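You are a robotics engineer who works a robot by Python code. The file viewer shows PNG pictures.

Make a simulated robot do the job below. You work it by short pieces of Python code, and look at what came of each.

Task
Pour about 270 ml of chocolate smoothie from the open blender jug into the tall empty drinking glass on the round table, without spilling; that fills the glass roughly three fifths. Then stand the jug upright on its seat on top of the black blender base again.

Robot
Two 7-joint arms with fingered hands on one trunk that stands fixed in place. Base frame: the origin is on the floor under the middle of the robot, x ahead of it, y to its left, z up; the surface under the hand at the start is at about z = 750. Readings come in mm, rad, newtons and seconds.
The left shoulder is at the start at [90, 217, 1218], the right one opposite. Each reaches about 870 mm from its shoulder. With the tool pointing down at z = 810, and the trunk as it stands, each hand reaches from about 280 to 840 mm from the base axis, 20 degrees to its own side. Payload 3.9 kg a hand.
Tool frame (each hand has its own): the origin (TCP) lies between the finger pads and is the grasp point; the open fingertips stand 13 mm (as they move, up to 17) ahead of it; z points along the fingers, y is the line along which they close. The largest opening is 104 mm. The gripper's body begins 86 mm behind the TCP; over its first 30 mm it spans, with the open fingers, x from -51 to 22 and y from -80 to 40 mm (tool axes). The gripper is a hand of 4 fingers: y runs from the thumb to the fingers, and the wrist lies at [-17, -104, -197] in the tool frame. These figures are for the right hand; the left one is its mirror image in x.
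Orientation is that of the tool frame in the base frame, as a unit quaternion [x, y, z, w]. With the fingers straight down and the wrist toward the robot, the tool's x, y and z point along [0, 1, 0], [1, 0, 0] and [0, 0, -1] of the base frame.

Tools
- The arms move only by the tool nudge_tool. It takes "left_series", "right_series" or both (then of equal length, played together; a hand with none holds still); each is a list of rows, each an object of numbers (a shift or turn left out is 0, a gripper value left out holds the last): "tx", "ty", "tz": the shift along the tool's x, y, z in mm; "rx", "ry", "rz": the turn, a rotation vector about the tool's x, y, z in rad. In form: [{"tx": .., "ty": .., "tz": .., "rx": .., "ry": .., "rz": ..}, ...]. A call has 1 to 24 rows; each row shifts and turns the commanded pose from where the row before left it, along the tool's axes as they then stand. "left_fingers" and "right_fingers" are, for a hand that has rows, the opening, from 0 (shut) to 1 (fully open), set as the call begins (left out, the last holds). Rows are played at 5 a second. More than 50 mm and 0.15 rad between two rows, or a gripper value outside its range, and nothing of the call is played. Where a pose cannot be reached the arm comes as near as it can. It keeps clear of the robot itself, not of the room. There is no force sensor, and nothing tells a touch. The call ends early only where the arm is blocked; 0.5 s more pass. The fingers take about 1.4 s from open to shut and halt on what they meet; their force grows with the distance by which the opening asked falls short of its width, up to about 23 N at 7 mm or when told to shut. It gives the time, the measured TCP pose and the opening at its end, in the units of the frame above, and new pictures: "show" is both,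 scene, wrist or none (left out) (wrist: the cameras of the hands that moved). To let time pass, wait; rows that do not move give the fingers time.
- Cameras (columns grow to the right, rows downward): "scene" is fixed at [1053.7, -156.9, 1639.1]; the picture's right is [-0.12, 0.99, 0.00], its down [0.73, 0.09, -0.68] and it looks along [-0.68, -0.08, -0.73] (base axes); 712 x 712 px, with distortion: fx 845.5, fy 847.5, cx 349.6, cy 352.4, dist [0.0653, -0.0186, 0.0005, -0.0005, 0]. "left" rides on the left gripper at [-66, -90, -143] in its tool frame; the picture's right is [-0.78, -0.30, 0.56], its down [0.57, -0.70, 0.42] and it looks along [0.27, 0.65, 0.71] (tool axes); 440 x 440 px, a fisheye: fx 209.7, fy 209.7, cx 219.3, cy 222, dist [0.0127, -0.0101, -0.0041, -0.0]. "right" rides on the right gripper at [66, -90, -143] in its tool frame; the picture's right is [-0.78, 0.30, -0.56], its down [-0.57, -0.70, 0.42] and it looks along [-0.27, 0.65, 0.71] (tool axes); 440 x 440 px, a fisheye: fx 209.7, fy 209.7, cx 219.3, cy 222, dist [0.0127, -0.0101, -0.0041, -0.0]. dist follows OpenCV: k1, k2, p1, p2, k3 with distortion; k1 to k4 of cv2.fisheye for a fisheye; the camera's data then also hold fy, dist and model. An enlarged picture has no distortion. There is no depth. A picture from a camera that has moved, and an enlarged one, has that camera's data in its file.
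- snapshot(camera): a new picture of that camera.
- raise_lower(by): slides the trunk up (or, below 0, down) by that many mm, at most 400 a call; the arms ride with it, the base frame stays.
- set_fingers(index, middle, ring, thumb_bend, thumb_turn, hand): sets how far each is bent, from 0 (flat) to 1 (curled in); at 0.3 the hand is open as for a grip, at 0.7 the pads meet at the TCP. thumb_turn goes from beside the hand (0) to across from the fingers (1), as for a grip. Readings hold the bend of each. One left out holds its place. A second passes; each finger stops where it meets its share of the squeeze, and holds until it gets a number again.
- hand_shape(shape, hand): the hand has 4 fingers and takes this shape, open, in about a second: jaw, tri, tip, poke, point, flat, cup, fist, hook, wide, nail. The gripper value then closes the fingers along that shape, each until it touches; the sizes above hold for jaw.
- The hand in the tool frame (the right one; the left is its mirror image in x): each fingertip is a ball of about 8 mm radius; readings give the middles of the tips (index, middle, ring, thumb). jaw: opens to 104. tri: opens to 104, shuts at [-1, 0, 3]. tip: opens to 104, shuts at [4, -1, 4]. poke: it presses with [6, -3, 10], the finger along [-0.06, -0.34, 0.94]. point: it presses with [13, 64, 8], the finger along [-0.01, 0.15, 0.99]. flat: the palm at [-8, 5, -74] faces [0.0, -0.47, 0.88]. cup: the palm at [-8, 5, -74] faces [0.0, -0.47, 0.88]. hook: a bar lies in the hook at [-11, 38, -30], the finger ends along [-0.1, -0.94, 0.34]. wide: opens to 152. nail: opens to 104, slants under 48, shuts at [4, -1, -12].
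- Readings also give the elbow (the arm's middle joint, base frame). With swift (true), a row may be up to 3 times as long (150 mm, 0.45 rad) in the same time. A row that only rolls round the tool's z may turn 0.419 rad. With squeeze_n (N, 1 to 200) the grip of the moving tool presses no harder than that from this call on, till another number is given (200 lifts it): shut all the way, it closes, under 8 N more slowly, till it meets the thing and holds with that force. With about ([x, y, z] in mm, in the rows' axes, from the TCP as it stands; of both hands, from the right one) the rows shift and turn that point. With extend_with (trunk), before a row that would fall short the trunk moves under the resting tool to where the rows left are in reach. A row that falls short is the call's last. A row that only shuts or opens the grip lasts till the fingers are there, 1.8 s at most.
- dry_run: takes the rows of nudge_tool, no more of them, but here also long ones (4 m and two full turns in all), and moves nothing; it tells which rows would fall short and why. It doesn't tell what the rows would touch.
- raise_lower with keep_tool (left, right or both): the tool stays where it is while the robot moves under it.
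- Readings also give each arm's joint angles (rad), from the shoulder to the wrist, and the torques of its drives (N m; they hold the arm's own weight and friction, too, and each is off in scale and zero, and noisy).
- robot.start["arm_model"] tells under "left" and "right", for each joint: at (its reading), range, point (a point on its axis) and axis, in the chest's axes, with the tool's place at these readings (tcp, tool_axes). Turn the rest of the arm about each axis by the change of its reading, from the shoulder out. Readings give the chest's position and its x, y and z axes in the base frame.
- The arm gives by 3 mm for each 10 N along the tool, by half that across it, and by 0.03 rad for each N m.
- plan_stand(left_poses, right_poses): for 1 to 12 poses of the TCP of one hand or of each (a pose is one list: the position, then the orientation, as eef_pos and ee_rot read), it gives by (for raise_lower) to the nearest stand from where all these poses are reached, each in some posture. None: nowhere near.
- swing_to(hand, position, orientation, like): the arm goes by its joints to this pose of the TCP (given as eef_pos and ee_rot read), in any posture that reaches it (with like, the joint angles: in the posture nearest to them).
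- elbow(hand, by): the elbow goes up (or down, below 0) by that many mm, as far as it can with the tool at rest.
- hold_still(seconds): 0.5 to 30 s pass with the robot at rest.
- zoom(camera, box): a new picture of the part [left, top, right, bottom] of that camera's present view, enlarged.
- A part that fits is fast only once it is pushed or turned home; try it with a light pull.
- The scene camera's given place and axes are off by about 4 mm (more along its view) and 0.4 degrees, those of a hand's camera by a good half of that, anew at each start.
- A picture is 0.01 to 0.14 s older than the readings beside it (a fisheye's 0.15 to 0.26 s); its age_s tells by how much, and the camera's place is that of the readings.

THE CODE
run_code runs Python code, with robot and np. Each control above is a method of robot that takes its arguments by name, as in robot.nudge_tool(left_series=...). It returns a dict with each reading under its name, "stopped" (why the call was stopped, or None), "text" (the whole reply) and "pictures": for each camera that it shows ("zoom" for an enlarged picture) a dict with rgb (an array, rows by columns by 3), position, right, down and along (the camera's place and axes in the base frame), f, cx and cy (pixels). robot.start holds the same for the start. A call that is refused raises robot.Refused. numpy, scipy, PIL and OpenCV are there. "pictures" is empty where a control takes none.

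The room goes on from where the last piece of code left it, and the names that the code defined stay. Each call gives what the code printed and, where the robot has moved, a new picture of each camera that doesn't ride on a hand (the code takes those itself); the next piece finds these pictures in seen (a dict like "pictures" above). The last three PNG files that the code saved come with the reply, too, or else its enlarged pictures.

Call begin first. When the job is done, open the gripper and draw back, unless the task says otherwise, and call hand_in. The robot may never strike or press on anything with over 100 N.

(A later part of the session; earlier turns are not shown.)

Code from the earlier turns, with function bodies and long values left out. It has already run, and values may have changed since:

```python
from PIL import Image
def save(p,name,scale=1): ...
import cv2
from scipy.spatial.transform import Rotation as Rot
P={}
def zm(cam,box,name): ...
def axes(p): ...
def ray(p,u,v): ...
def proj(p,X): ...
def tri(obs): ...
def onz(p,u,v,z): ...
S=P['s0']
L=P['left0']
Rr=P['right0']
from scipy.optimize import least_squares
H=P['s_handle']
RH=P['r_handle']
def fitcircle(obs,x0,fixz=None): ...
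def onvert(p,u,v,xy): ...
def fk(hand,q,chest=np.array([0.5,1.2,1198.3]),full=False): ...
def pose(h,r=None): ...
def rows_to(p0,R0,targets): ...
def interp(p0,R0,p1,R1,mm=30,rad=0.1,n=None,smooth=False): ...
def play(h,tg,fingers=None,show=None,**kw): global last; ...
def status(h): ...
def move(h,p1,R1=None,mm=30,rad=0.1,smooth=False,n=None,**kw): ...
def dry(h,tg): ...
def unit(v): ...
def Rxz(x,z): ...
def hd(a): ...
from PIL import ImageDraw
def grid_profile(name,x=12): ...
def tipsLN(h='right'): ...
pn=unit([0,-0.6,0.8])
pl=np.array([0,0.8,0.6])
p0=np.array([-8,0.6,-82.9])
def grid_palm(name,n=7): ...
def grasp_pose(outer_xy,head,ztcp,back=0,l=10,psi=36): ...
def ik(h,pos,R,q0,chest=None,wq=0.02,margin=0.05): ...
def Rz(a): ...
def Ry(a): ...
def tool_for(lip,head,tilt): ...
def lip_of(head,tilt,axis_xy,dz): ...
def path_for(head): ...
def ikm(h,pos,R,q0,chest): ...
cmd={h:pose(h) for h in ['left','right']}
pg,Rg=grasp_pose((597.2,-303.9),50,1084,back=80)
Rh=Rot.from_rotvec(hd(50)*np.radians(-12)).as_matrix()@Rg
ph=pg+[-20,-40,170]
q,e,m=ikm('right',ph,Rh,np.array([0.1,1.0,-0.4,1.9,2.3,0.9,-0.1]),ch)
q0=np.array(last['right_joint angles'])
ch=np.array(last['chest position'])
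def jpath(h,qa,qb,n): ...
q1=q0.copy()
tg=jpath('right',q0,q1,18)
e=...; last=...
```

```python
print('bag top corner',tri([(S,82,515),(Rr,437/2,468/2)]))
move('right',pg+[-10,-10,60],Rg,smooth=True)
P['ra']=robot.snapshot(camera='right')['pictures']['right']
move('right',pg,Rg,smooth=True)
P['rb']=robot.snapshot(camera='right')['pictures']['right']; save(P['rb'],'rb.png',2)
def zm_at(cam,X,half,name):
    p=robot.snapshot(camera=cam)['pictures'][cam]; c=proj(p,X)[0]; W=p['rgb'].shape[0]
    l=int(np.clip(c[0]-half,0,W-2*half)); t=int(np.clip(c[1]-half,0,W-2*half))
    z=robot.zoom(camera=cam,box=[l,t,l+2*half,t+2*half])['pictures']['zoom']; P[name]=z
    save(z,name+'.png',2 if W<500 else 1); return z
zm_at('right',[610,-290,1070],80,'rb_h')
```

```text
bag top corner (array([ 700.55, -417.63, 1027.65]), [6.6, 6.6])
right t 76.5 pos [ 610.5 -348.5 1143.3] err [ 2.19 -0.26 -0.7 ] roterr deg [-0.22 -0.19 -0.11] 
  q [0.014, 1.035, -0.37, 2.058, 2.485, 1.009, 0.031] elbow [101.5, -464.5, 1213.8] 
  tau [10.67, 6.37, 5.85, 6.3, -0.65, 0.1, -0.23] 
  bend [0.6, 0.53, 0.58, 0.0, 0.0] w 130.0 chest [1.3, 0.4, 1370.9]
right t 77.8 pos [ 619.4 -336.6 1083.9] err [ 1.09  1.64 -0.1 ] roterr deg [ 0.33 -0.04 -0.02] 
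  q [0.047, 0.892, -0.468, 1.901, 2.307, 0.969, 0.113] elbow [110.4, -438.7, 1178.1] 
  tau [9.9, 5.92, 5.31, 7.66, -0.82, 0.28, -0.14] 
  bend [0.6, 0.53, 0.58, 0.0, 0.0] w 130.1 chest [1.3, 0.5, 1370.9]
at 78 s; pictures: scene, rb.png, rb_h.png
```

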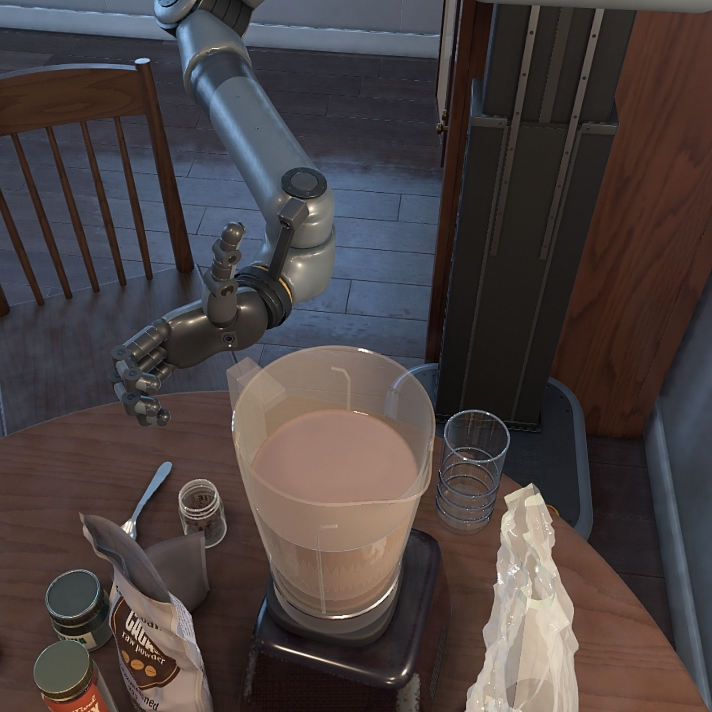

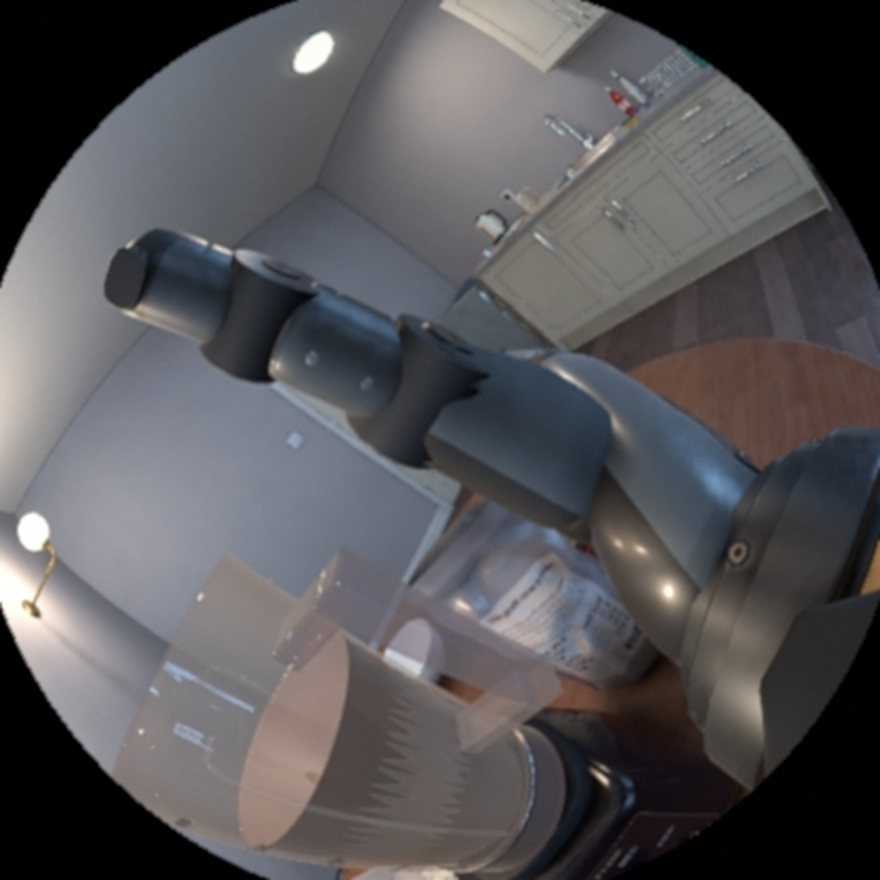

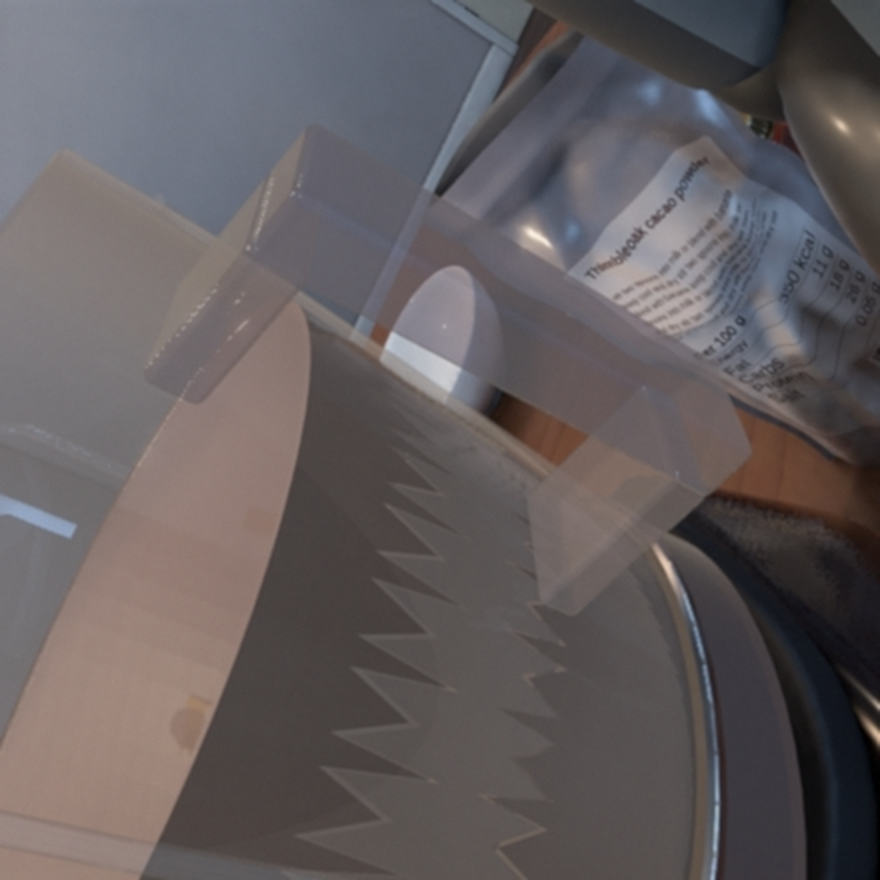

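```python
HB=P['rb_h']
def handle_pts(x):
    ox,oy,hdg,zt,zb,w,t,Lt,Lb,ta=x
    e=hd(hdg); n=hd(hdg+90); O=np.array([ox,oy,0]); up=np.array([0,0,1.])
    d={}
    for s,nm in [(1,'A'),(-1,'B')]:
        b=O+n*s*w/2
        d[nm]=b+up*zt; d[nm+'i']=b+e*t+up*zt; d[nm+'j']=b+e*Lt+up*zt; d[nm+'jb']=b+e*Lt+up*(zt-ta)
        d[nm+'0']=b+up*zb; d[nm+'0i']=b+e*t+up*zb; d[nm+'0j']=b+e*Lb+up*zb; d[nm+'0jt']=b+e*Lb+up*(zb+ta)
    return d
obs=[(HB,'B',155,62.5),(HB,'Aj',73.5,186),(HB,'Ajb',97.5,201.5),(HB,'Ai',123.5,126),(HB,'A0',375,228.5),(HB,'B0',364,197.5),(HB,'A0j',286.5,307.5),(HB,'A0jt',270,300),(HB,'A0i',350,247.5),
(RH,'A',255,243),(RH,'B',324,229),(RH,'Ai',240,193),(RH,'Bi',307,183),(RH,'Aj',197,88),(RH,'Bj',268,83),(RH,'A0',130,383),(RH,'B0',192,368)]
def res(x):
    d=handle_pts(x); return np.concatenate([(proj(p,d[k])[0]-[u,v]) for p,k,u,v in obs])
s=least_squares(res,[597,-304,50,1119,1006,22,14.5,48,55,12],loss='soft_l1'); hx=s.x; print(hx,s.fun.round(0))
def draw(p,name,segs,scale=2,col=(0,255,0),pts=[]):
    im=Image.fromarray(p['rgb']); im=im.resize((im.width*scale,im.height*scale),Image.LANCZOS); d=ImageDraw.Draw(im)
    for sg in segs:
        uv=(proj(p,np.array(sg))+0.5)*scale-0.5; d.line([tuple(a) for a in uv],fill=col,width=1)
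    for X in pts:
        u,v=(proj(p,X)[0]+0.5)*scale-0.5; d.ellipse([u-3,v-3,u+3,v+3],outline=(255,0,0))
    im.save(name+'.png')
def hsegs(x):
    d=handle_pts(x); return [[d[s+k] for k in ['jb','j','','0','0j','0jt']] for s in 'AB']+[[d['A'+k],d['B'+k]] for k in ['','j','0','0j']]+[[d[s+'i'],d[s+'0i']] for s in 'AB']
draw(HB,'o1',hsegs(hx)); draw(H,'o2',hsegs(hx),1)
```

```text
[ 597.59 -300.84   49.34 1117.51 1005.51   21.68   14.55   47.42   58.47    9.93] [  2.  -2.  -0.   1.  -0.  -4.   1.  -0.   3.  -1.  -5. -16.  -0.  -0.  -1.  -0.   4.   1.   1.  -2.   1.  -0.  -3.  -0.  -0.   0.   0.   0.  -1.
   0.  -1.  -1.  -3.  -0.]
at 78 s; pictures: o1.png, o2.png
```

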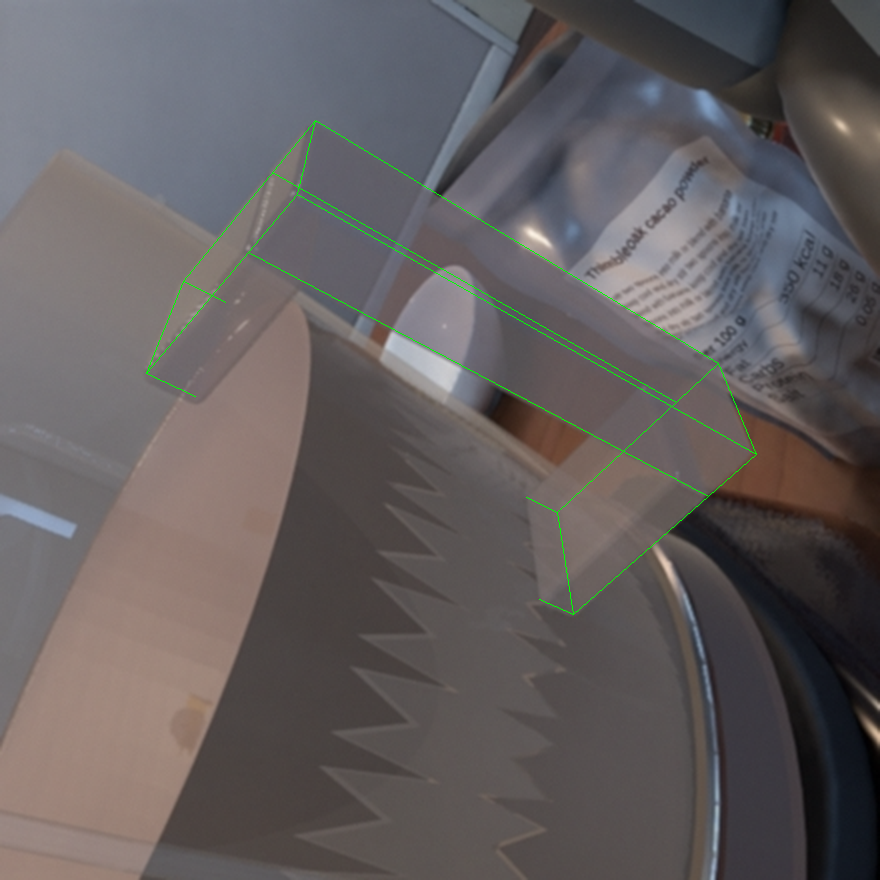

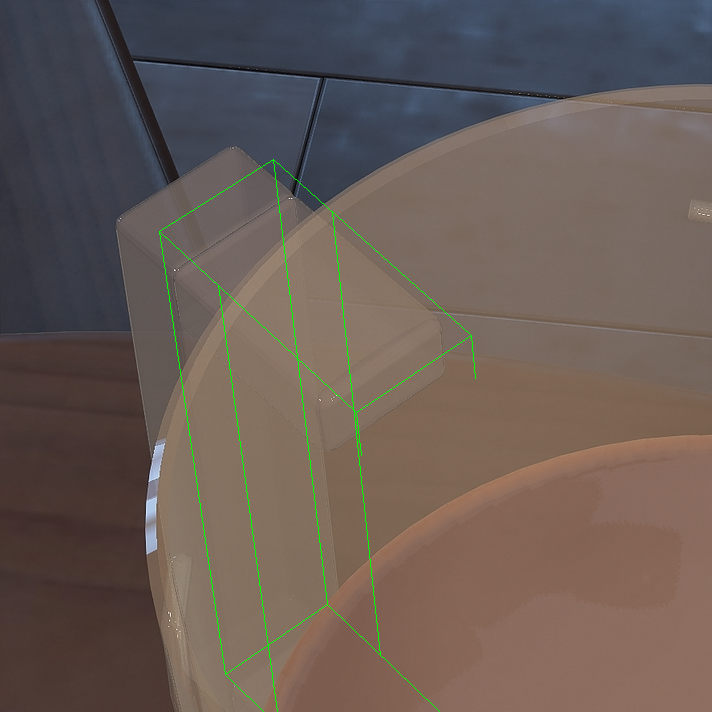

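```python
def fix(p):
    q=dict(p); A=axes(p)
    q['position']=np.array(p['position'])+A[0]*3.2+A[1]*1.2
    q['cx']=p['cx']-p['f']*1.4/800; q['cy']=p['cy']-p['f']*0.4/800
    return q
HO=(597.5,-301.5); HH=49.6
pg,Rg=grasp_pose(HO,HH,1083.5,back=20)
move('right',pg,Rg,mm=15,smooth=True)
z=zm_at('scene',[605,-300,1090],70,'s_g')
z=zm_at('right',[605,-300,1070],90,'r_g')
z=zm_at('left',[605,-300,1070],45,'l_g')
```

```text
right t 79.7 pos [ 657.7 -290.9 1083.7] err [ 0.44 -0.61  0.2 ] roterr deg [ 0.26 -0.13 -0.19] 
  q [0.194, 0.754, -0.541, 1.791, 2.292, 1.009, 0.04] elbow [148.8, -407.8, 1159.2] 
  tau [13.05, 3.79, 5.16, 7.93, -0.82, 0.14, -0.21] 
  bend [0.6, 0.53, 0.58, 0.0, 0.0] w 130.0 chest [-0.2, 0.1, 1372.4]
at 80 s; pictures: scene, s_g.png, r_g.png, l_g.png
```

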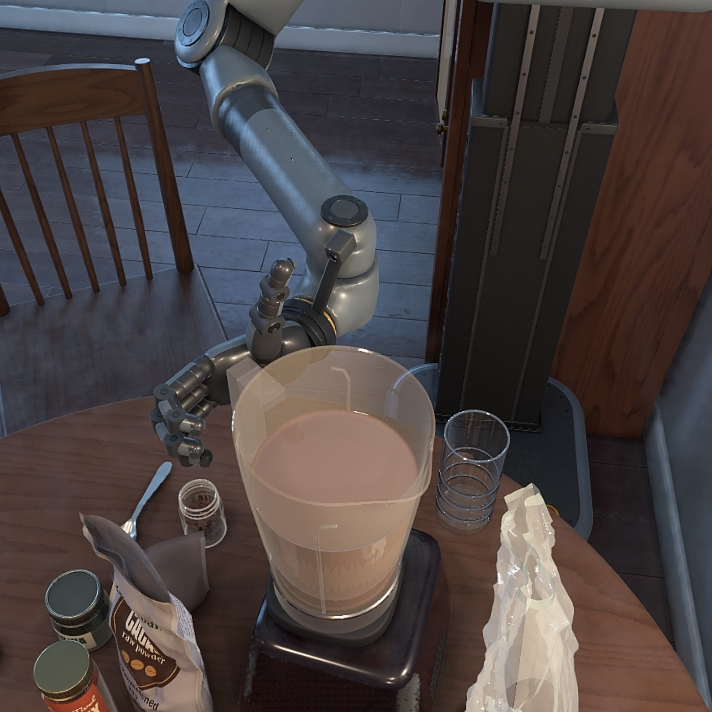

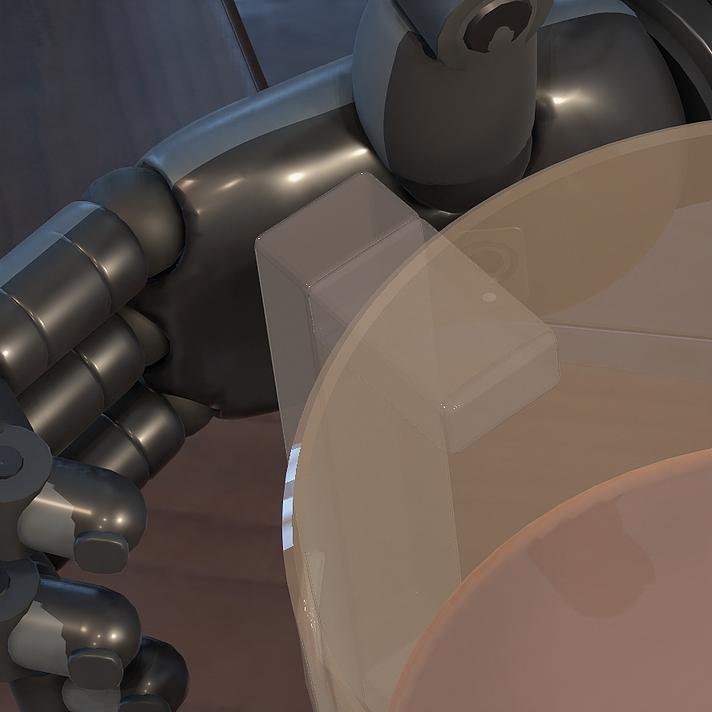

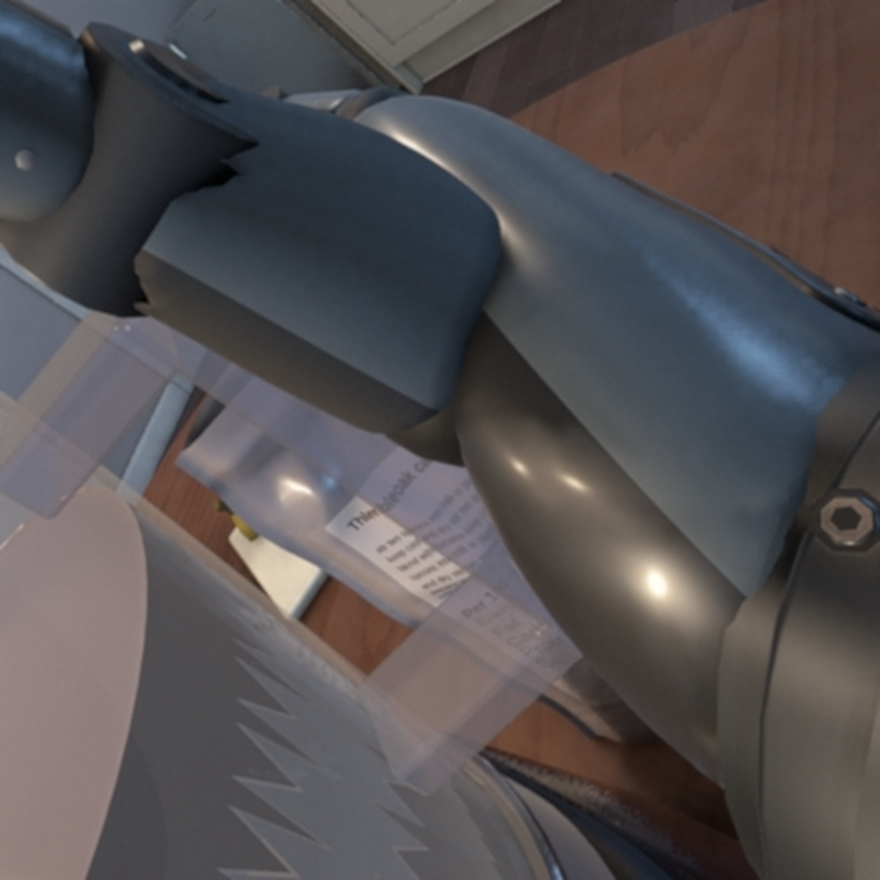

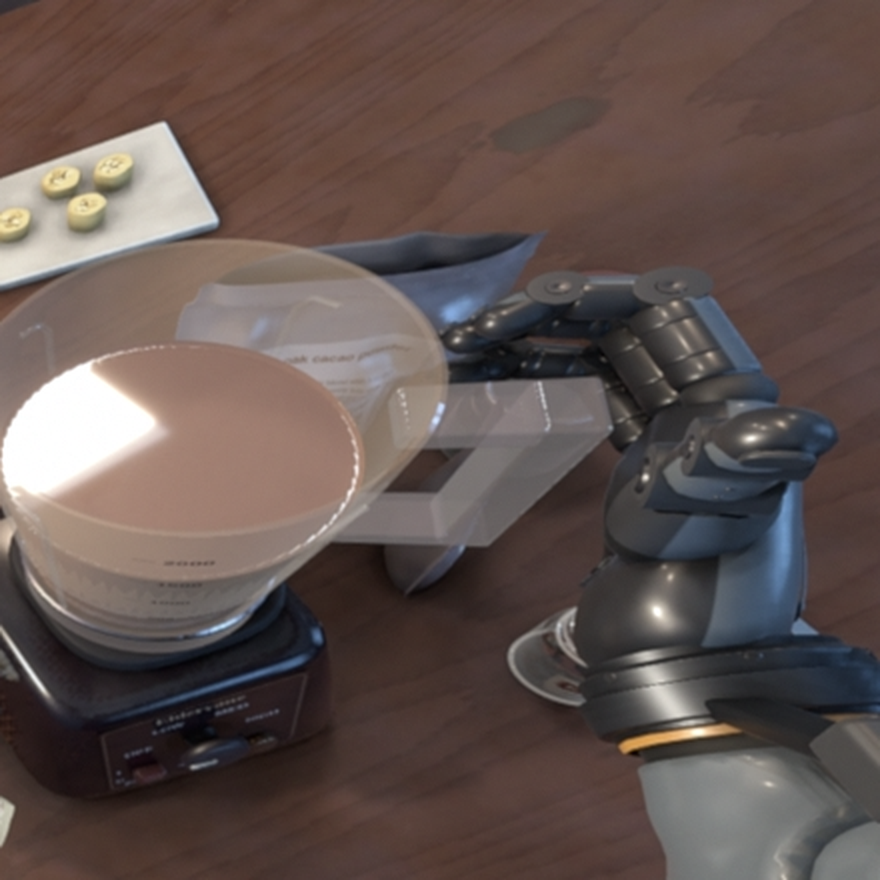

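```python
print('bag corner',tri([(fix(S),532,485),(L,693/2,565/2)]),tri([(fix(S),505,497),(L,682/2,597/2)]))
Rl=Rxz([0,0,-1],hd(-15)); pl_obs=np.array([360,70,1000.])-Rl@np.array([-66,-90,-143]); print(pl_obs)
ch=np.array(last['chest position'])
for q0 in [[0.1,0.6,0.4,1.5,-2.0,-0.5,0],[1.0,0.6,-0.9,1.4,-1.9,1.0,-2.3],[0.2,0.5,0,1.2,0,0.5,-2.5],[0.2,0.5,0,1.2,1.5,0.5,0],[0.2,0.5,0,1.2,-1.5,0.5,0]]:
    q,e,m=ikm('left',pl_obs,Rl,np.array(q0),ch); q,e,m=ikm('left',pl_obs,Rl,q,ch); print(q,round(e,3),m.min().round(2),fk('left',q,ch,True)[2][3])
print(last['left_joint angles'])
tg=interp(*cmd['left'],pl_obs+[0,60,250],Rl); tg+=interp(*tg[-1],pl_obs,Rl,mm=50); print(len(tg))
print(dry('left',tg[1::2]+[tg[-1]]))
```

```text
bag corner (array([581.4 , -46.57, 969.15]), [9.6, 9.6]) (array([563.7 , -44.02, 911.39]), [10.9, 10.9])
[521.42 119.92 934.  ]
[-0.16  0.05 -0.48  1.16 -2.06 -0.97 -2.42] 0.0 0.46 [  47.24  225.1  1082.69]
[-0.14  0.1  -0.55  1.15 -1.97 -1.02 -2.44] 0.0 0.5 [  54.12  235.7  1082.53]
[-0.09  0.16 -0.65  1.15 -1.84 -1.08 -2.46] 0.0 0.54 [  66.25  251.59 1083.27]
[-0.18  0.1  -0.62  1.54  1.39  0.98  0.28] 0.0 0.5 [  39.77  233.38 1083.47]
[-0.15  0.07 -0.5   1.15 -2.03 -0.99 -2.42] 0.0 0.47 [  49.37  228.53 1082.58]
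[1.651, 0.862, -0.906, 1.415, -1.923, 1.635, -2.302]
26
every row is in reach
left fingertips at the last pose, as now bent (base frame): [[538.0, 177.0, 947.0], [539.0, 178.0, 924.0], [536.0, 179.0, 900.0], [506.0, 63.0, 935.0]]
at 80 s; pictures: scene
```

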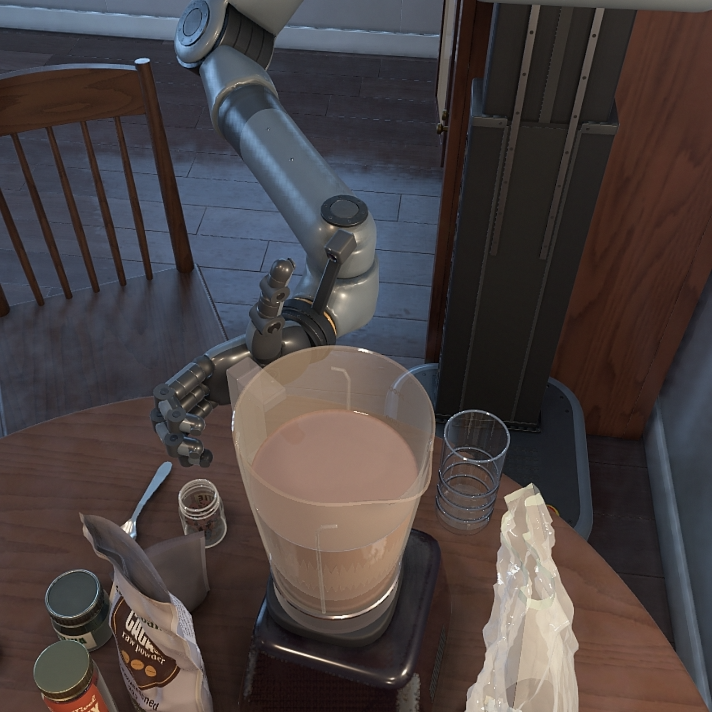

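```python
P['l_hi']=robot.snapshot(camera='left')['pictures']['left']
last=robot.hand_shape(shape='fist',hand='left')
cmd['left']=pose('left')
move('left',pl_obs+[0,50,200],Rl,smooth=False)
status('right')
P['l_mid']=robot.snapshot(camera='left')['pictures']['left']; save(P['l_mid'],'lm.png',2); save(P['l_hi'],'lh.png',2)
```

```text
STOPPED stopped in row 4 (left hand): the arm was blocked; the commanded pose is now the measured one
left t 83.4 pos [ 596.2   50.6 1378.3] err [0. 0. 0.] roterr deg [0. 0. 0.] 
  q [2.101, 1.11, -1.646, 1.625, -1.571, 1.152, -2.005] elbow [276.7, 363.6, 1560.9] 
  tau [14.59, 2.29, 5.59, -4.82, 0.51, -0.71, 0.28] 
  bend [0.99, 1.0, 1.0, 0.85, 0.83] w 0.0 chest [0.8, -0.2, 1371.9]
right t 83.4 pos [ 657.9 -291.3 1083.3] err [ 0.64 -1.01 -0.2 ] roterr deg [ 0.18 -0.14 -0.11] 
  q [0.194, 0.754, -0.539, 1.791, 2.293, 1.009, 0.038] elbow [148.8, -407.8, 1159.2] 
  tau [12.9, 4.37, 5.09, 7.97, -0.79, 0.07, -0.13] 
  bend [0.6, 0.53, 0.58, 0.0, 0.0] w 130.0 chest [0.8, -0.2, 1371.9]
at 83 s; pictures: scene, lm.png, lh.png
```

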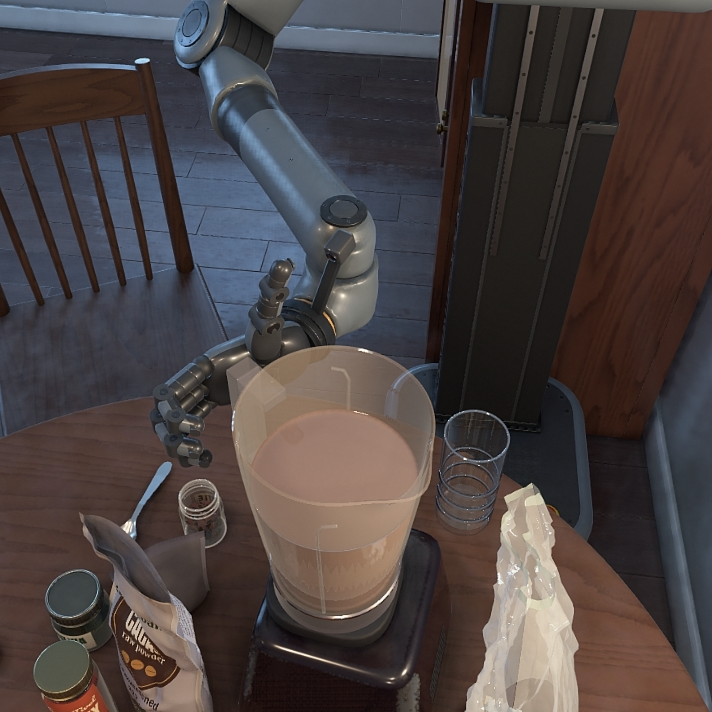

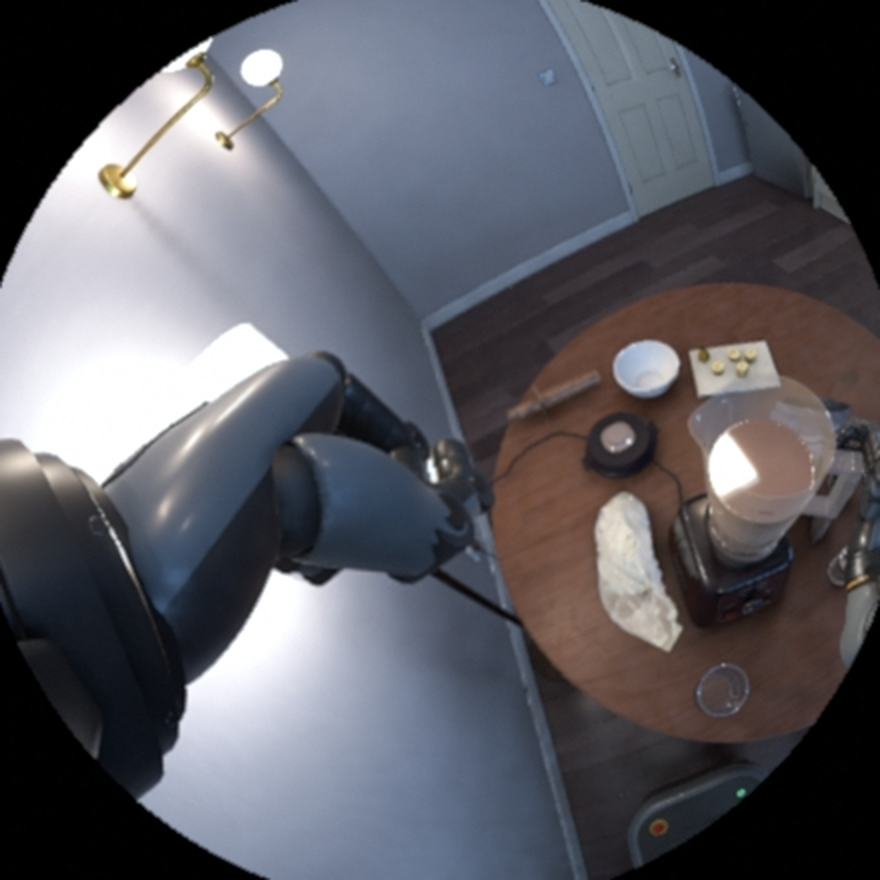

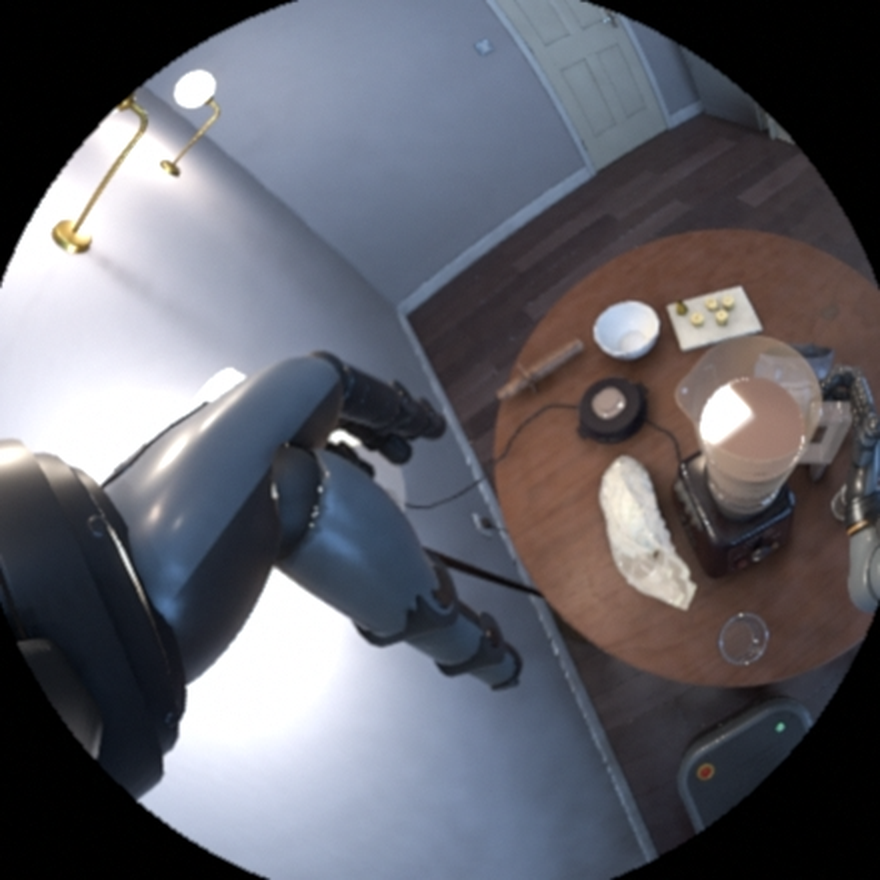

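```python
print(last['text'][:300])
Lh=P['l_hi'];Lm=P['l_mid']
print('scene skirting floor',onz(fix(S),645,440,0),onz(fix(S),682,650,0))
print('left skirting floor',onz(L,645/2,870/2,0),onz(L,530/2,600/2,0),onz(L,392/2,298/2,0),onz(Lm,585/2,870/2,0))
print('far sconce plate',tri([(L,136/2,142/2),(Lh,170/2,168/2),(Lm,223/2,140/2)]))
print('near sconce plate',tri([(Lh,71/2,237/2),(Lm,118/2,181/2)]))
print('near sconce top',tri([(Lh,128/2,103/2),(Lm,197/2,60/2)]))
print('white corner',tri([(L,90/2,274/2),(Lh,228/2,368/2),(Lm,245/2,323/2)]))
print('socket',tri([(L,455/2,508/2),(Rr,165/2,153/2)]))
print(fk('left',last['left_joint angles'],np.array(last['chest position']),True)[2])
```

```text
t: 83.4
left_eef_pos: [596.2, 50.6, 1378.3]
left_ee_rot: [0.672, 0.737, -0.007, 0.073]
left_grip_width: 0.0
left_shape: fist
left_bend: [0.99, 1.0, 1.0, 0.85, 0.83]
left_fingertips: [[-8.4, -5.6, -56.6], [10.8, -7.6, -56.2], [29.8, -10.2, -60.4], [-20.8, 15.8, -19.8]]
left_joint angles: [2.101, 1.11
scene skirting floor [-260.33  401.16    0.  ] [254.89 410.86   0.  ]
left skirting floor [-148.46  403.88    0.  ] [923.57 396.2    0.  ] [3106.45  379.36    0.  ] [-16.28 403.68   0.  ]
far sconce plate (array([2137.31,  424.97, 1746.44]), [0.5, 2.8, 2.8])
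near sconce plate (array([1329.16,  425.24, 1742.52]), [1.3, 1.3])
near sconce top (array([1269.26,  141.44, 1788.33]), [0.1, 0.1])
white corner (array([ 893.31,  204.25, 1420.51]), [0.6, 0.9, 1.1])
socket (array([ 702.26,   56.17, 1130.85]), [30.7, 30.7])
[[  70.6   153.5  1372.  ]
 [  88.35  213.84 1401.49]
 [ 139.91  264.97 1449.01]
 [ 279.98  361.94 1562.22]
 [ 367.18  293.51 1584.53]
 [ 473.95   79.85 1563.22]
 [ 510.99   78.17 1522.51]]
at 83 s; pictures: none, as the robot has not moved
```

```python
move('left',cmd['left'][0]+[40,-25,0],mm=12)
ch=np.array(last['chest position'])
ql=np.array(last['left_joint angles'])
for qt in [[-0.16,0.05,-0.48,1.16,-2.06,-0.97,-2.42],[-0.18,0.1,-0.62,1.54,1.39,0.98,0.28]]:
    print('--')
    for s in np.linspace(0,1,9):
        pp,RR,pts=fk('left',ql+(np.array(qt)-ql)*s,ch,True); print(pts[3].round(),pts[5].round(),pp.round())
```

```text
left t 84.7 pos [ 635.9   25.1 1379.4] err [-0.3 -0.5  1.1] roterr deg [ 0.01 -0.01 -0.16] 
  q [2.066, 0.96, -1.635, 1.424, -1.562, 1.14, -2.063] elbow [304.3, 326.3, 1558.3] 
  tau [17.64, 4.67, 5.72, -3.66, 0.43, -0.96, 0.47] 
  bend [0.99, 1.0, 1.0, 0.85, 0.83] w 0.0 chest [0.1, -0.3, 1371.0]
--
[ 306.  327. 1556.] [ 513.   54. 1563.] [ 636.   26. 1379.]
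[ 346.  317. 1488.] [ 538.   35. 1471.] [ 648.  -52. 1297.]
[ 365.  311. 1408.] [ 546.   22. 1379.] [ 639. -120. 1233.]
[ 360.  305. 1323.] [ 539.   15. 1291.] [ 626. -166. 1194.]
[ 330.  298. 1241.] [ 520.   15. 1208.] [ 623. -179. 1169.]
[ 278.  288. 1171.] [ 490.   21. 1129.] [ 630. -152. 1140.]
[ 209.  273. 1118.] [ 446.   34. 1053.] [ 632.  -85. 1091.]
[ 130.  251. 1088.] [387.  50. 982.] [ 603.   11. 1019.]
[  49.  224. 1081.] [307.  68. 918.] [524. 117. 936.]
--
[ 306.  327. 1556.] [ 513.   54. 1563.] [ 636.   26. 1379.]
[ 345.  319. 1487.] [ 525.   27. 1485.] [ 548.  -76. 1288.]
[ 364.  315. 1406.] [ 533.   16. 1413.] [ 470. -148. 1275.]
[ 358.  311. 1321.] [ 540.   18. 1337.] [ 445. -181. 1303.]
[ 327.  305. 1239.] [ 539.   30. 1252.] [ 475. -171. 1325.]
[ 274.  296. 1169.] [ 519.   48. 1157.] [ 536. -122. 1301.]
[ 203.  282. 1117.] [ 472.   64. 1060.] [ 587.  -46. 1217.]
[ 123.  261. 1088.] [398.  73. 976.] [ 590.   42. 1086.]
[  40.  234. 1082.] [306.  73. 916.] [523. 122. 934.]
at 85 s; pictures: scene
```

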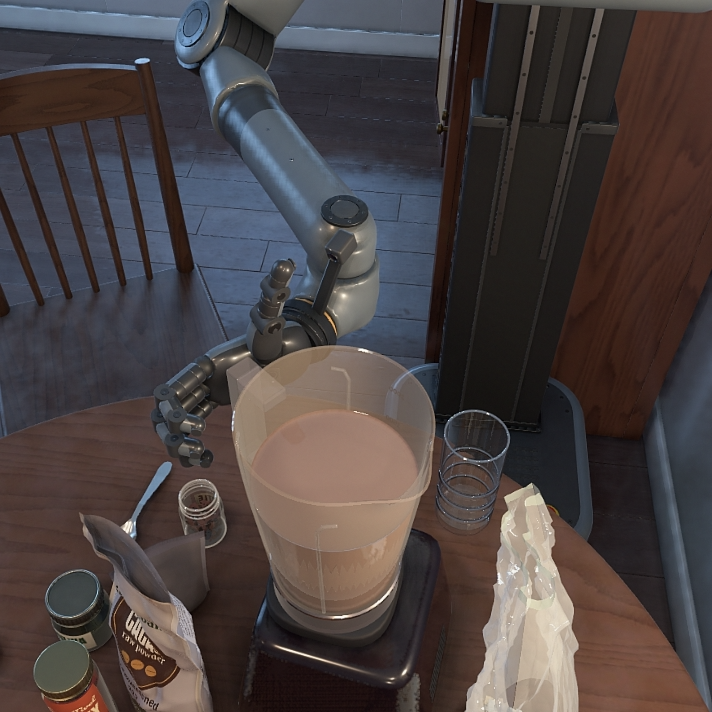

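```python
def zbox(cam,box,name,sv=True):
    z=robot.zoom(camera=cam,box=box)['pictures']['zoom']; P[name]=z
    if sv: save(z,name+'.png',2 if z['rgb'].shape[0]<500 else 1)
    return z
zbox('scene',[200,320,560,680],'ref_all',False); zbox('scene',[235,520,455,712],'ref_base',False)
zm_at('left',[660,-225,1050],45,'ref_l')
pg,Rg=grasp_pose(HO,HH,1083.5,back=4)
move('right',pg,Rg,mm=5,smooth=True)
z=zm_at('scene',[605,-300,1090],70,'s_g')
z=zm_at('left',[605,-300,1090],36,'l_g')
```

```text
right t 86.4 pos [ 668.7 -276.9 1083.7] err [1.07 1.2  0.2 ] roterr deg [ 0.09 -0.07 -0.04] 
  q [0.23, 0.714, -0.552, 1.756, 2.286, 1.012, 0.021] elbow [161.7, -396.6, 1156.5] 
  tau [12.69, 3.71, 4.81, 8.09, -0.84, -0.04, -0.12] 
  bend [0.6, 0.53, 0.58, 0.0, 0.0] w 130.0 chest [0.4, -0.3, 1371.0]
at 86 s; pictures: scene, ref_l.png, s_g.png, l_g.png
```

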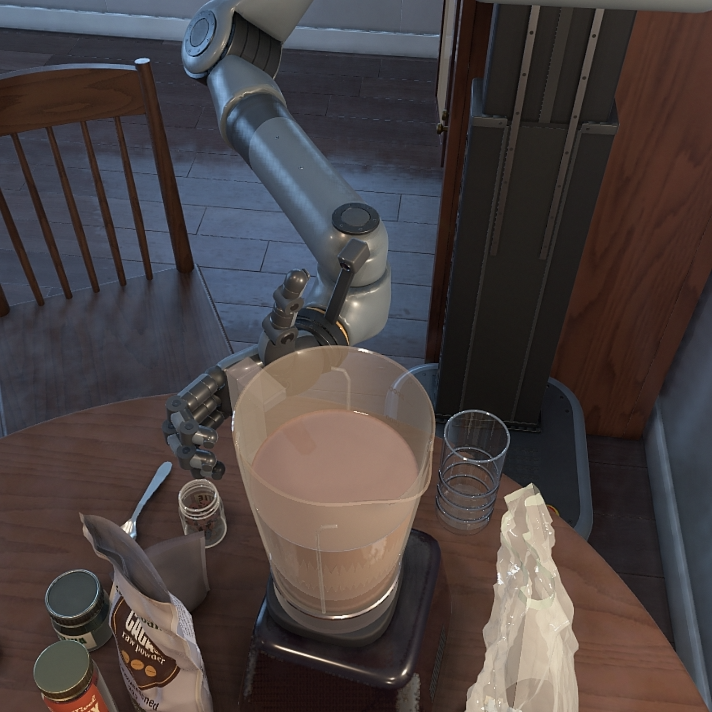

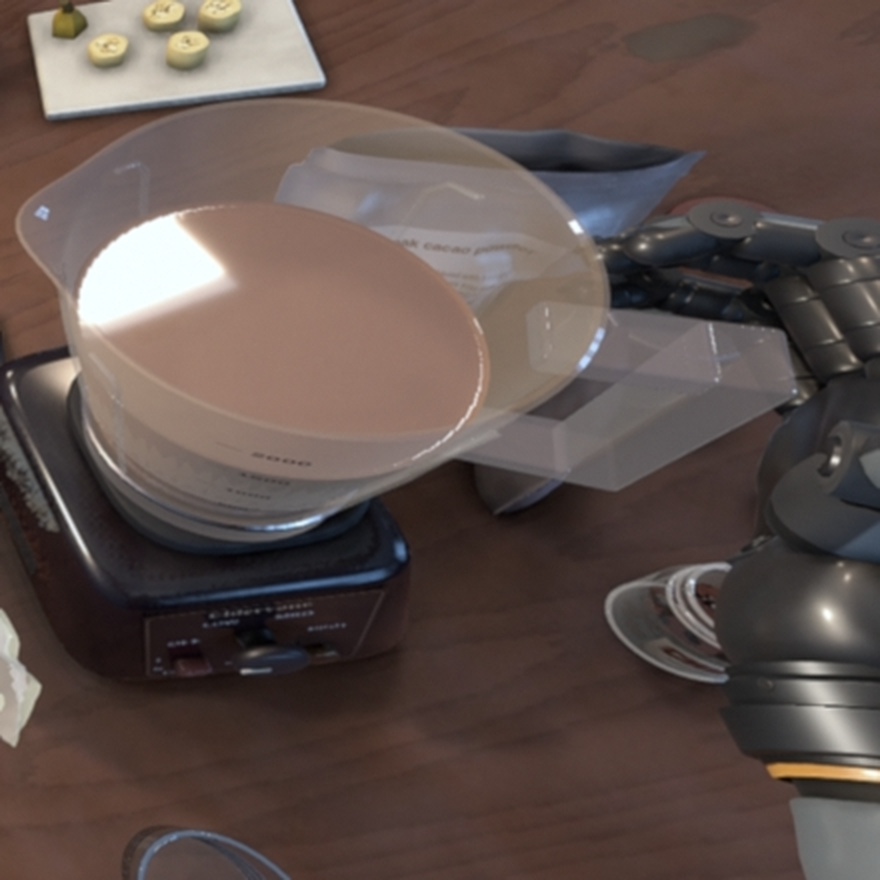

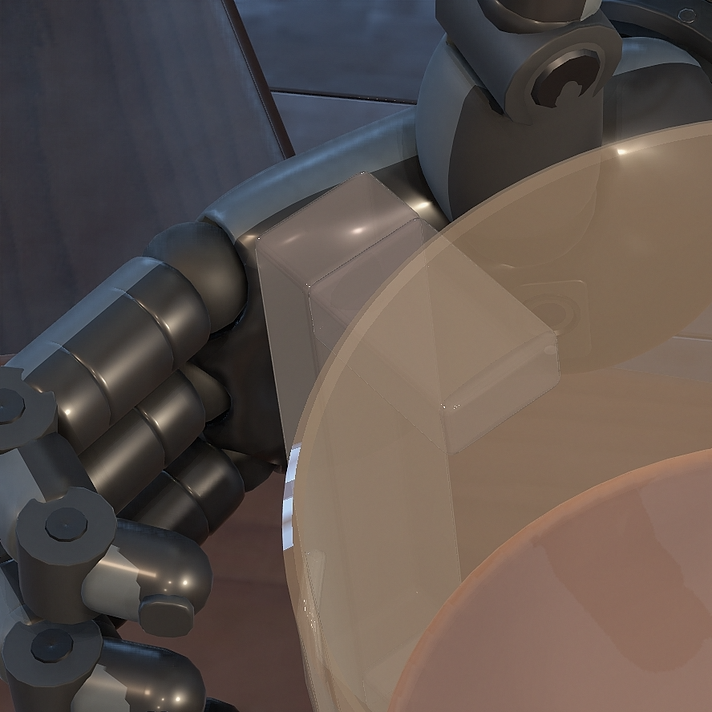

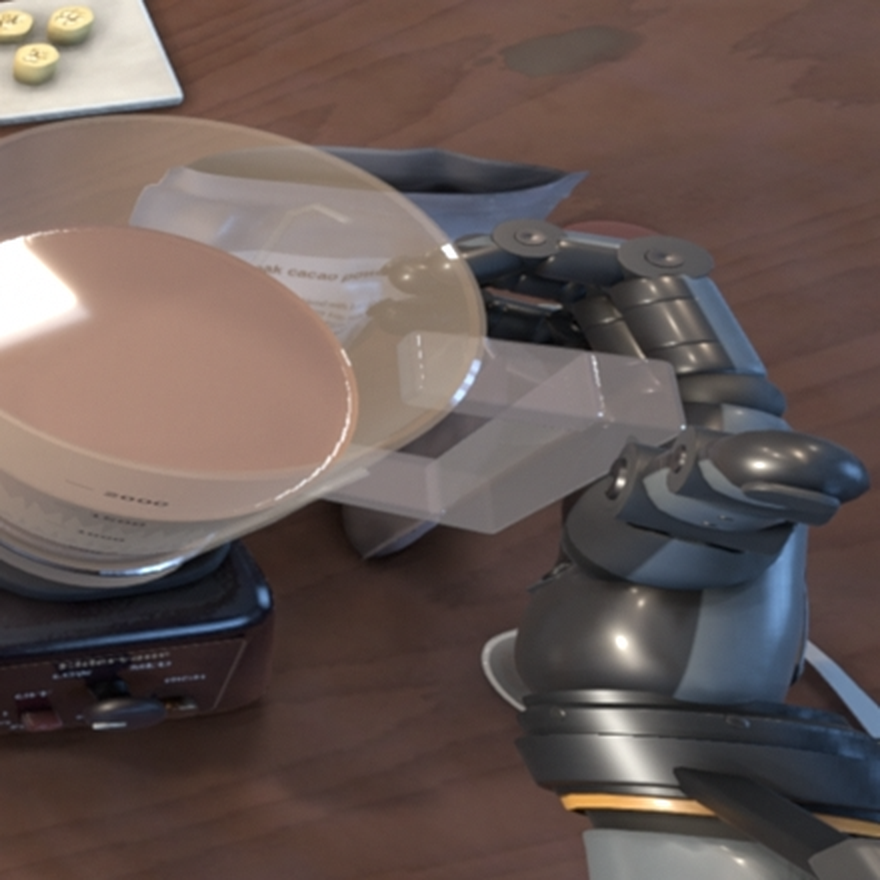

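```python
def gray(p): return cv2.cvtColor(p['rgb'],cv2.COLOR_RGB2GRAY).astype(np.float32)
def shift(a,b,box,m=25):
    A=gray(a);Bm=gray(b); l,t,r_,bt=box
    T=A[t:bt,l:r_]; W=Bm[t-m:bt+m,l-m:r_+m]
    c=cv2.matchTemplate(W,T,cv2.TM_CCOEFF_NORMED); y,x=np.unravel_index(c.argmax(),c.shape)
    def sub(v0,v1,v2): 
        d=v0-2*v1+v2; return 0 if d==0 else 0.5*(v0-v2)/d
    dx=sub(*c[y,x-1:x+2]) if 0<x<c.shape[1]-1 else 0; dy=sub(*c[y-1:y+2,x]) if 0<y<c.shape[0]-1 else 0
    return round(float(x-m+dx),1),round(float(y-m+dy),1),round(float(c.max()),2)
def jugshift():
    z=zbox('scene',[200,320,560,680],'now_all',False)
    return 'spout',shift(P['ref_all'],z,(390,300,465,375)),'ring',shift(P['ref_all'],z,(230,560,340,600))
print(jugshift())
for b in [2.5,1,-0.5]:
    pg,Rg=grasp_pose(HO,HH,1083.5,back=b)
    move('right',pg,Rg,n=2); js=jugshift(); print(b,js)
    if abs(js[1][0])+abs(js[1][1])>0.8: break
z=zm_at('scene',[605,-300,1090],70,'s_g')
```

```text
('spout', (0.0, 0.0, 1.0), 'ring', (-0.0, 0.0, 1.0))
right t 87.2 pos [ 668.  -277.  1082.5] err [-0.6  -0.04 -1.  ] roterr deg [ 0.09 -0.07 -0.04] 
  q [0.23, 0.712, -0.553, 1.754, 2.285, 1.014, 0.021] elbow [159.6, -394.6, 1154.7] 
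  tau [13.75, 3.83, 5.16, 8.07, -0.79, 0.2, -0.18] 
  bend [0.6, 0.53, 0.58, 0.0, 0.0] w 130.0 chest [0.4, -0.3, 1371.0]
2.5 ('spout', (0.0, 0.0, 1.0), 'ring', (-0.0, 0.0, 1.0))
right t 87.7 pos [ 670.7 -274.6 1083.1] err [ 1.13  1.22 -0.4 ] roterr deg [ 0.09 -0.07 -0.04] 
  q [0.234, 0.71, -0.552, 1.752, 2.286, 1.012, 0.019] elbow [161.4, -395.3, 1154.9] 
  tau [13.11, 3.85, 5.1, 8.5, -0.7, 0.05, -0.14] 
  bend [0.6, 0.53, 0.58, 0.0, 0.0] w 130.1 chest [0.5, -0.3, 1371.0]
1 ('spout', (0.0, 0.0, 1.0), 'ring', (-0.0, 0.0, 1.0))
right t 88.4 pos [ 670.7 -274.7 1082.7] err [ 0.15 -0.02 -0.8 ] roterr deg [ 0.09 -0.07 -0.04] 
  q [0.237, 0.707, -0.553, 1.747, 2.285, 1.012, 0.019] elbow [163.4, -394.8, 1155.8] 
  tau [13.53, 3.7, 4.85, 7.95, -0.82, -0.16, -0.12] 
  bend [0.6, 0.53, 0.58, 0.0, 0.0] w 130.0 chest [0.3, -0.3, 1371.0]
-0.5 ('spout', (0.0, 0.0, 1.0), 'ring', (-0.0, 0.0, 1.0))
at 88 s; pictures: scene, s_g.png
```

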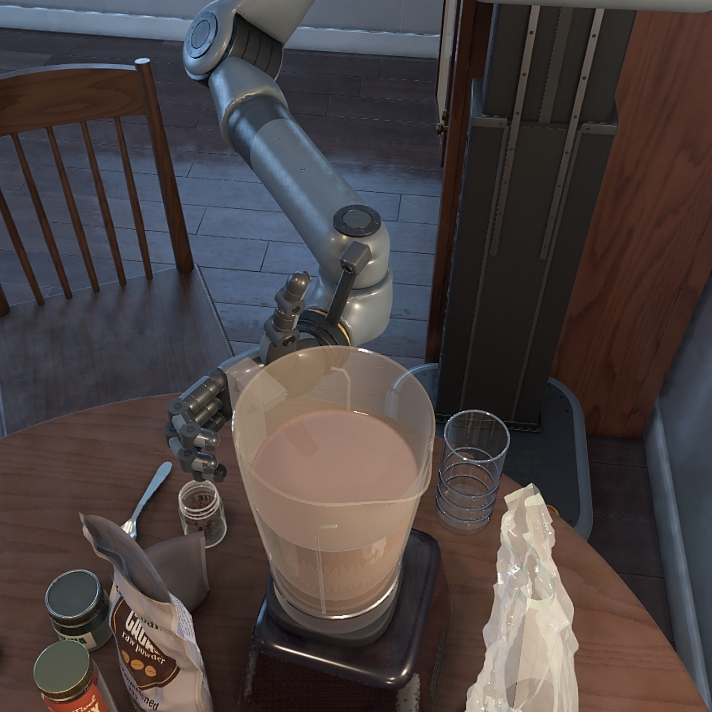

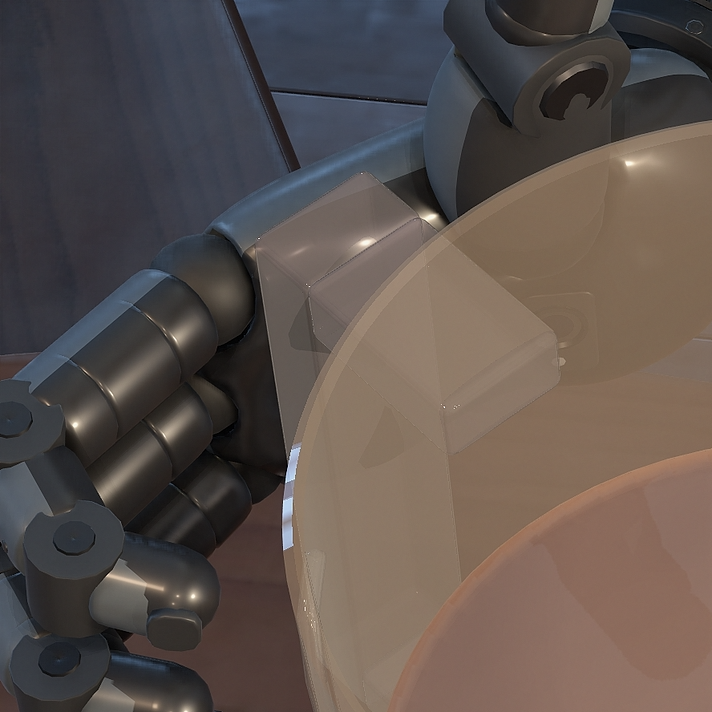

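```python
def tipsP(h='right'):
    return [np.round([t[0],(np.array(t)-p0)@pl,(np.array(t)-p0)@pn],1).tolist() for t in last[h+'_fingertips'][:3]]
pg,Rg=grasp_pose(HO,HH,1083.5,back=-1.5)
move('right',pg,Rg,n=2); print(jugshift())
last=robot.set_fingers(index=1,middle=1,ring=1,hand='right'); print(last['t'],last['right_bend'],tipsP(),jugshift())
for i in range(6):
    last=robot.hold_still(seconds=0.5); print(last['t'],last['right_bend'],tipsP(),jugshift())
status('right')
z=zm_at('scene',[615,-290,1080],70,'s_g')
z=zm_at('left',[605,-300,1090],36,'l_g')
z=zm_at('right',[620,-280,1070],90,'r_g')
```

```text
right t 88.9 pos [ 670.8 -274.9 1083.8] err [-0.39 -0.98  0.3 ] roterr deg [ 0.18 -0.14 -0.11] 
  q [0.239, 0.705, -0.553, 1.747, 2.283, 1.012, 0.019] elbow [166.3, -395.2, 1151.4] 
  tau [13.57, 3.31, 4.65, 8.67, -0.84, -0.3, -0.17] 
  bend [0.6, 0.53, 0.58, 0.0, 0.0] w 130.1 chest [0.2, -0.7, 1371.0]
('spout', (0.0, 0.0, 1.0), 'ring', (0.0, 0.0, 1.0))
90.2 [0.79, 0.77, 0.77, 0.0, 0.0] [[7.7, 41.3, 41.5], [-11.1, 46.0, 43.9], [-31.2, 40.2, 43.1]] ('spout', (0.0, 0.0, 1.0), 'ring', (-0.0, 0.0, 1.0))
90.7 [0.86, 0.84, 0.84, 0.0, 0.0] [[8.4, 28.1, 37.9], [-11.2, 33.3, 41.8], [-29.7, 26.4, 39.6]] ('spout', (0.0, 0.0, 1.0), 'ring', (-0.0, 0.0, 1.0))
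91.2 [0.92, 0.91, 0.9, 0.0, 0.0] [[7.7, 19.8, 34.0], [-10.4, 20.6, 35.7], [-29.8, 16.9, 33.9]] ('spout', (0.0, 0.0, 1.0), 'ring', (0.0, 0.0, 1.0))
91.7 [0.98, 0.98, 0.97, 0.0, 0.0] [[7.3, 12.4, 27.3], [-11.4, 13.7, 27.4], [-30.4, 8.8, 25.1]] ('spout', (0.0, 0.0, 1.0), 'ring', (0.0, 0.0, 1.0))
92.2 [1.0, 1.0, 1.0, 0.0, 0.0] [[7.4, 8.7, 22.6], [-10.7, 10.3, 26.0], [-29.7, 4.0, 20.9]] ('spout', (0.0, 0.1, 1.0), 'ring', (-0.2, -0.1, 0.98))
92.7 [1.0, 1.0, 0.99, 0.0, 0.0] [[7.3, 11.4, 25.0], [-10.7, 10.3, 26.0], [-30.0, 6.4, 23.5]] ('spout', (0.1, 0.2, 0.99), 'ring', (-0.6, -0.1, 0.95))
93.2 [1.0, 1.0, 1.0, 0.0, 0.0] [[7.3, 11.4, 25.0], [-10.7, 10.3, 26.0], [-30.2, 4.7, 24.1]] ('spout', (0.1, 0.2, 0.99), 'ring', (-0.6, -0.1, 0.95))
right t 93.2 pos [ 671.6 -276.2 1082.4] err [ 0.41 -2.28 -1.1 ] roterr deg [ 0.12 -0.31  0.13] 
  q [0.239, 0.707, -0.553, 1.745, 2.283, 1.007, 0.021] elbow [162.4, -396.9, 1155.9] 
  tau [14.06, 2.99, 4.36, 9.49, -0.67, -0.5, -0.11] 
  bend [1.0, 1.0, 1.0, 0.0, 0.0] w 97.0 chest [0.2, -1.1, 1371.4]
at 93 s; pictures: scene, s_g.png, l_g.png, r_g.png
```

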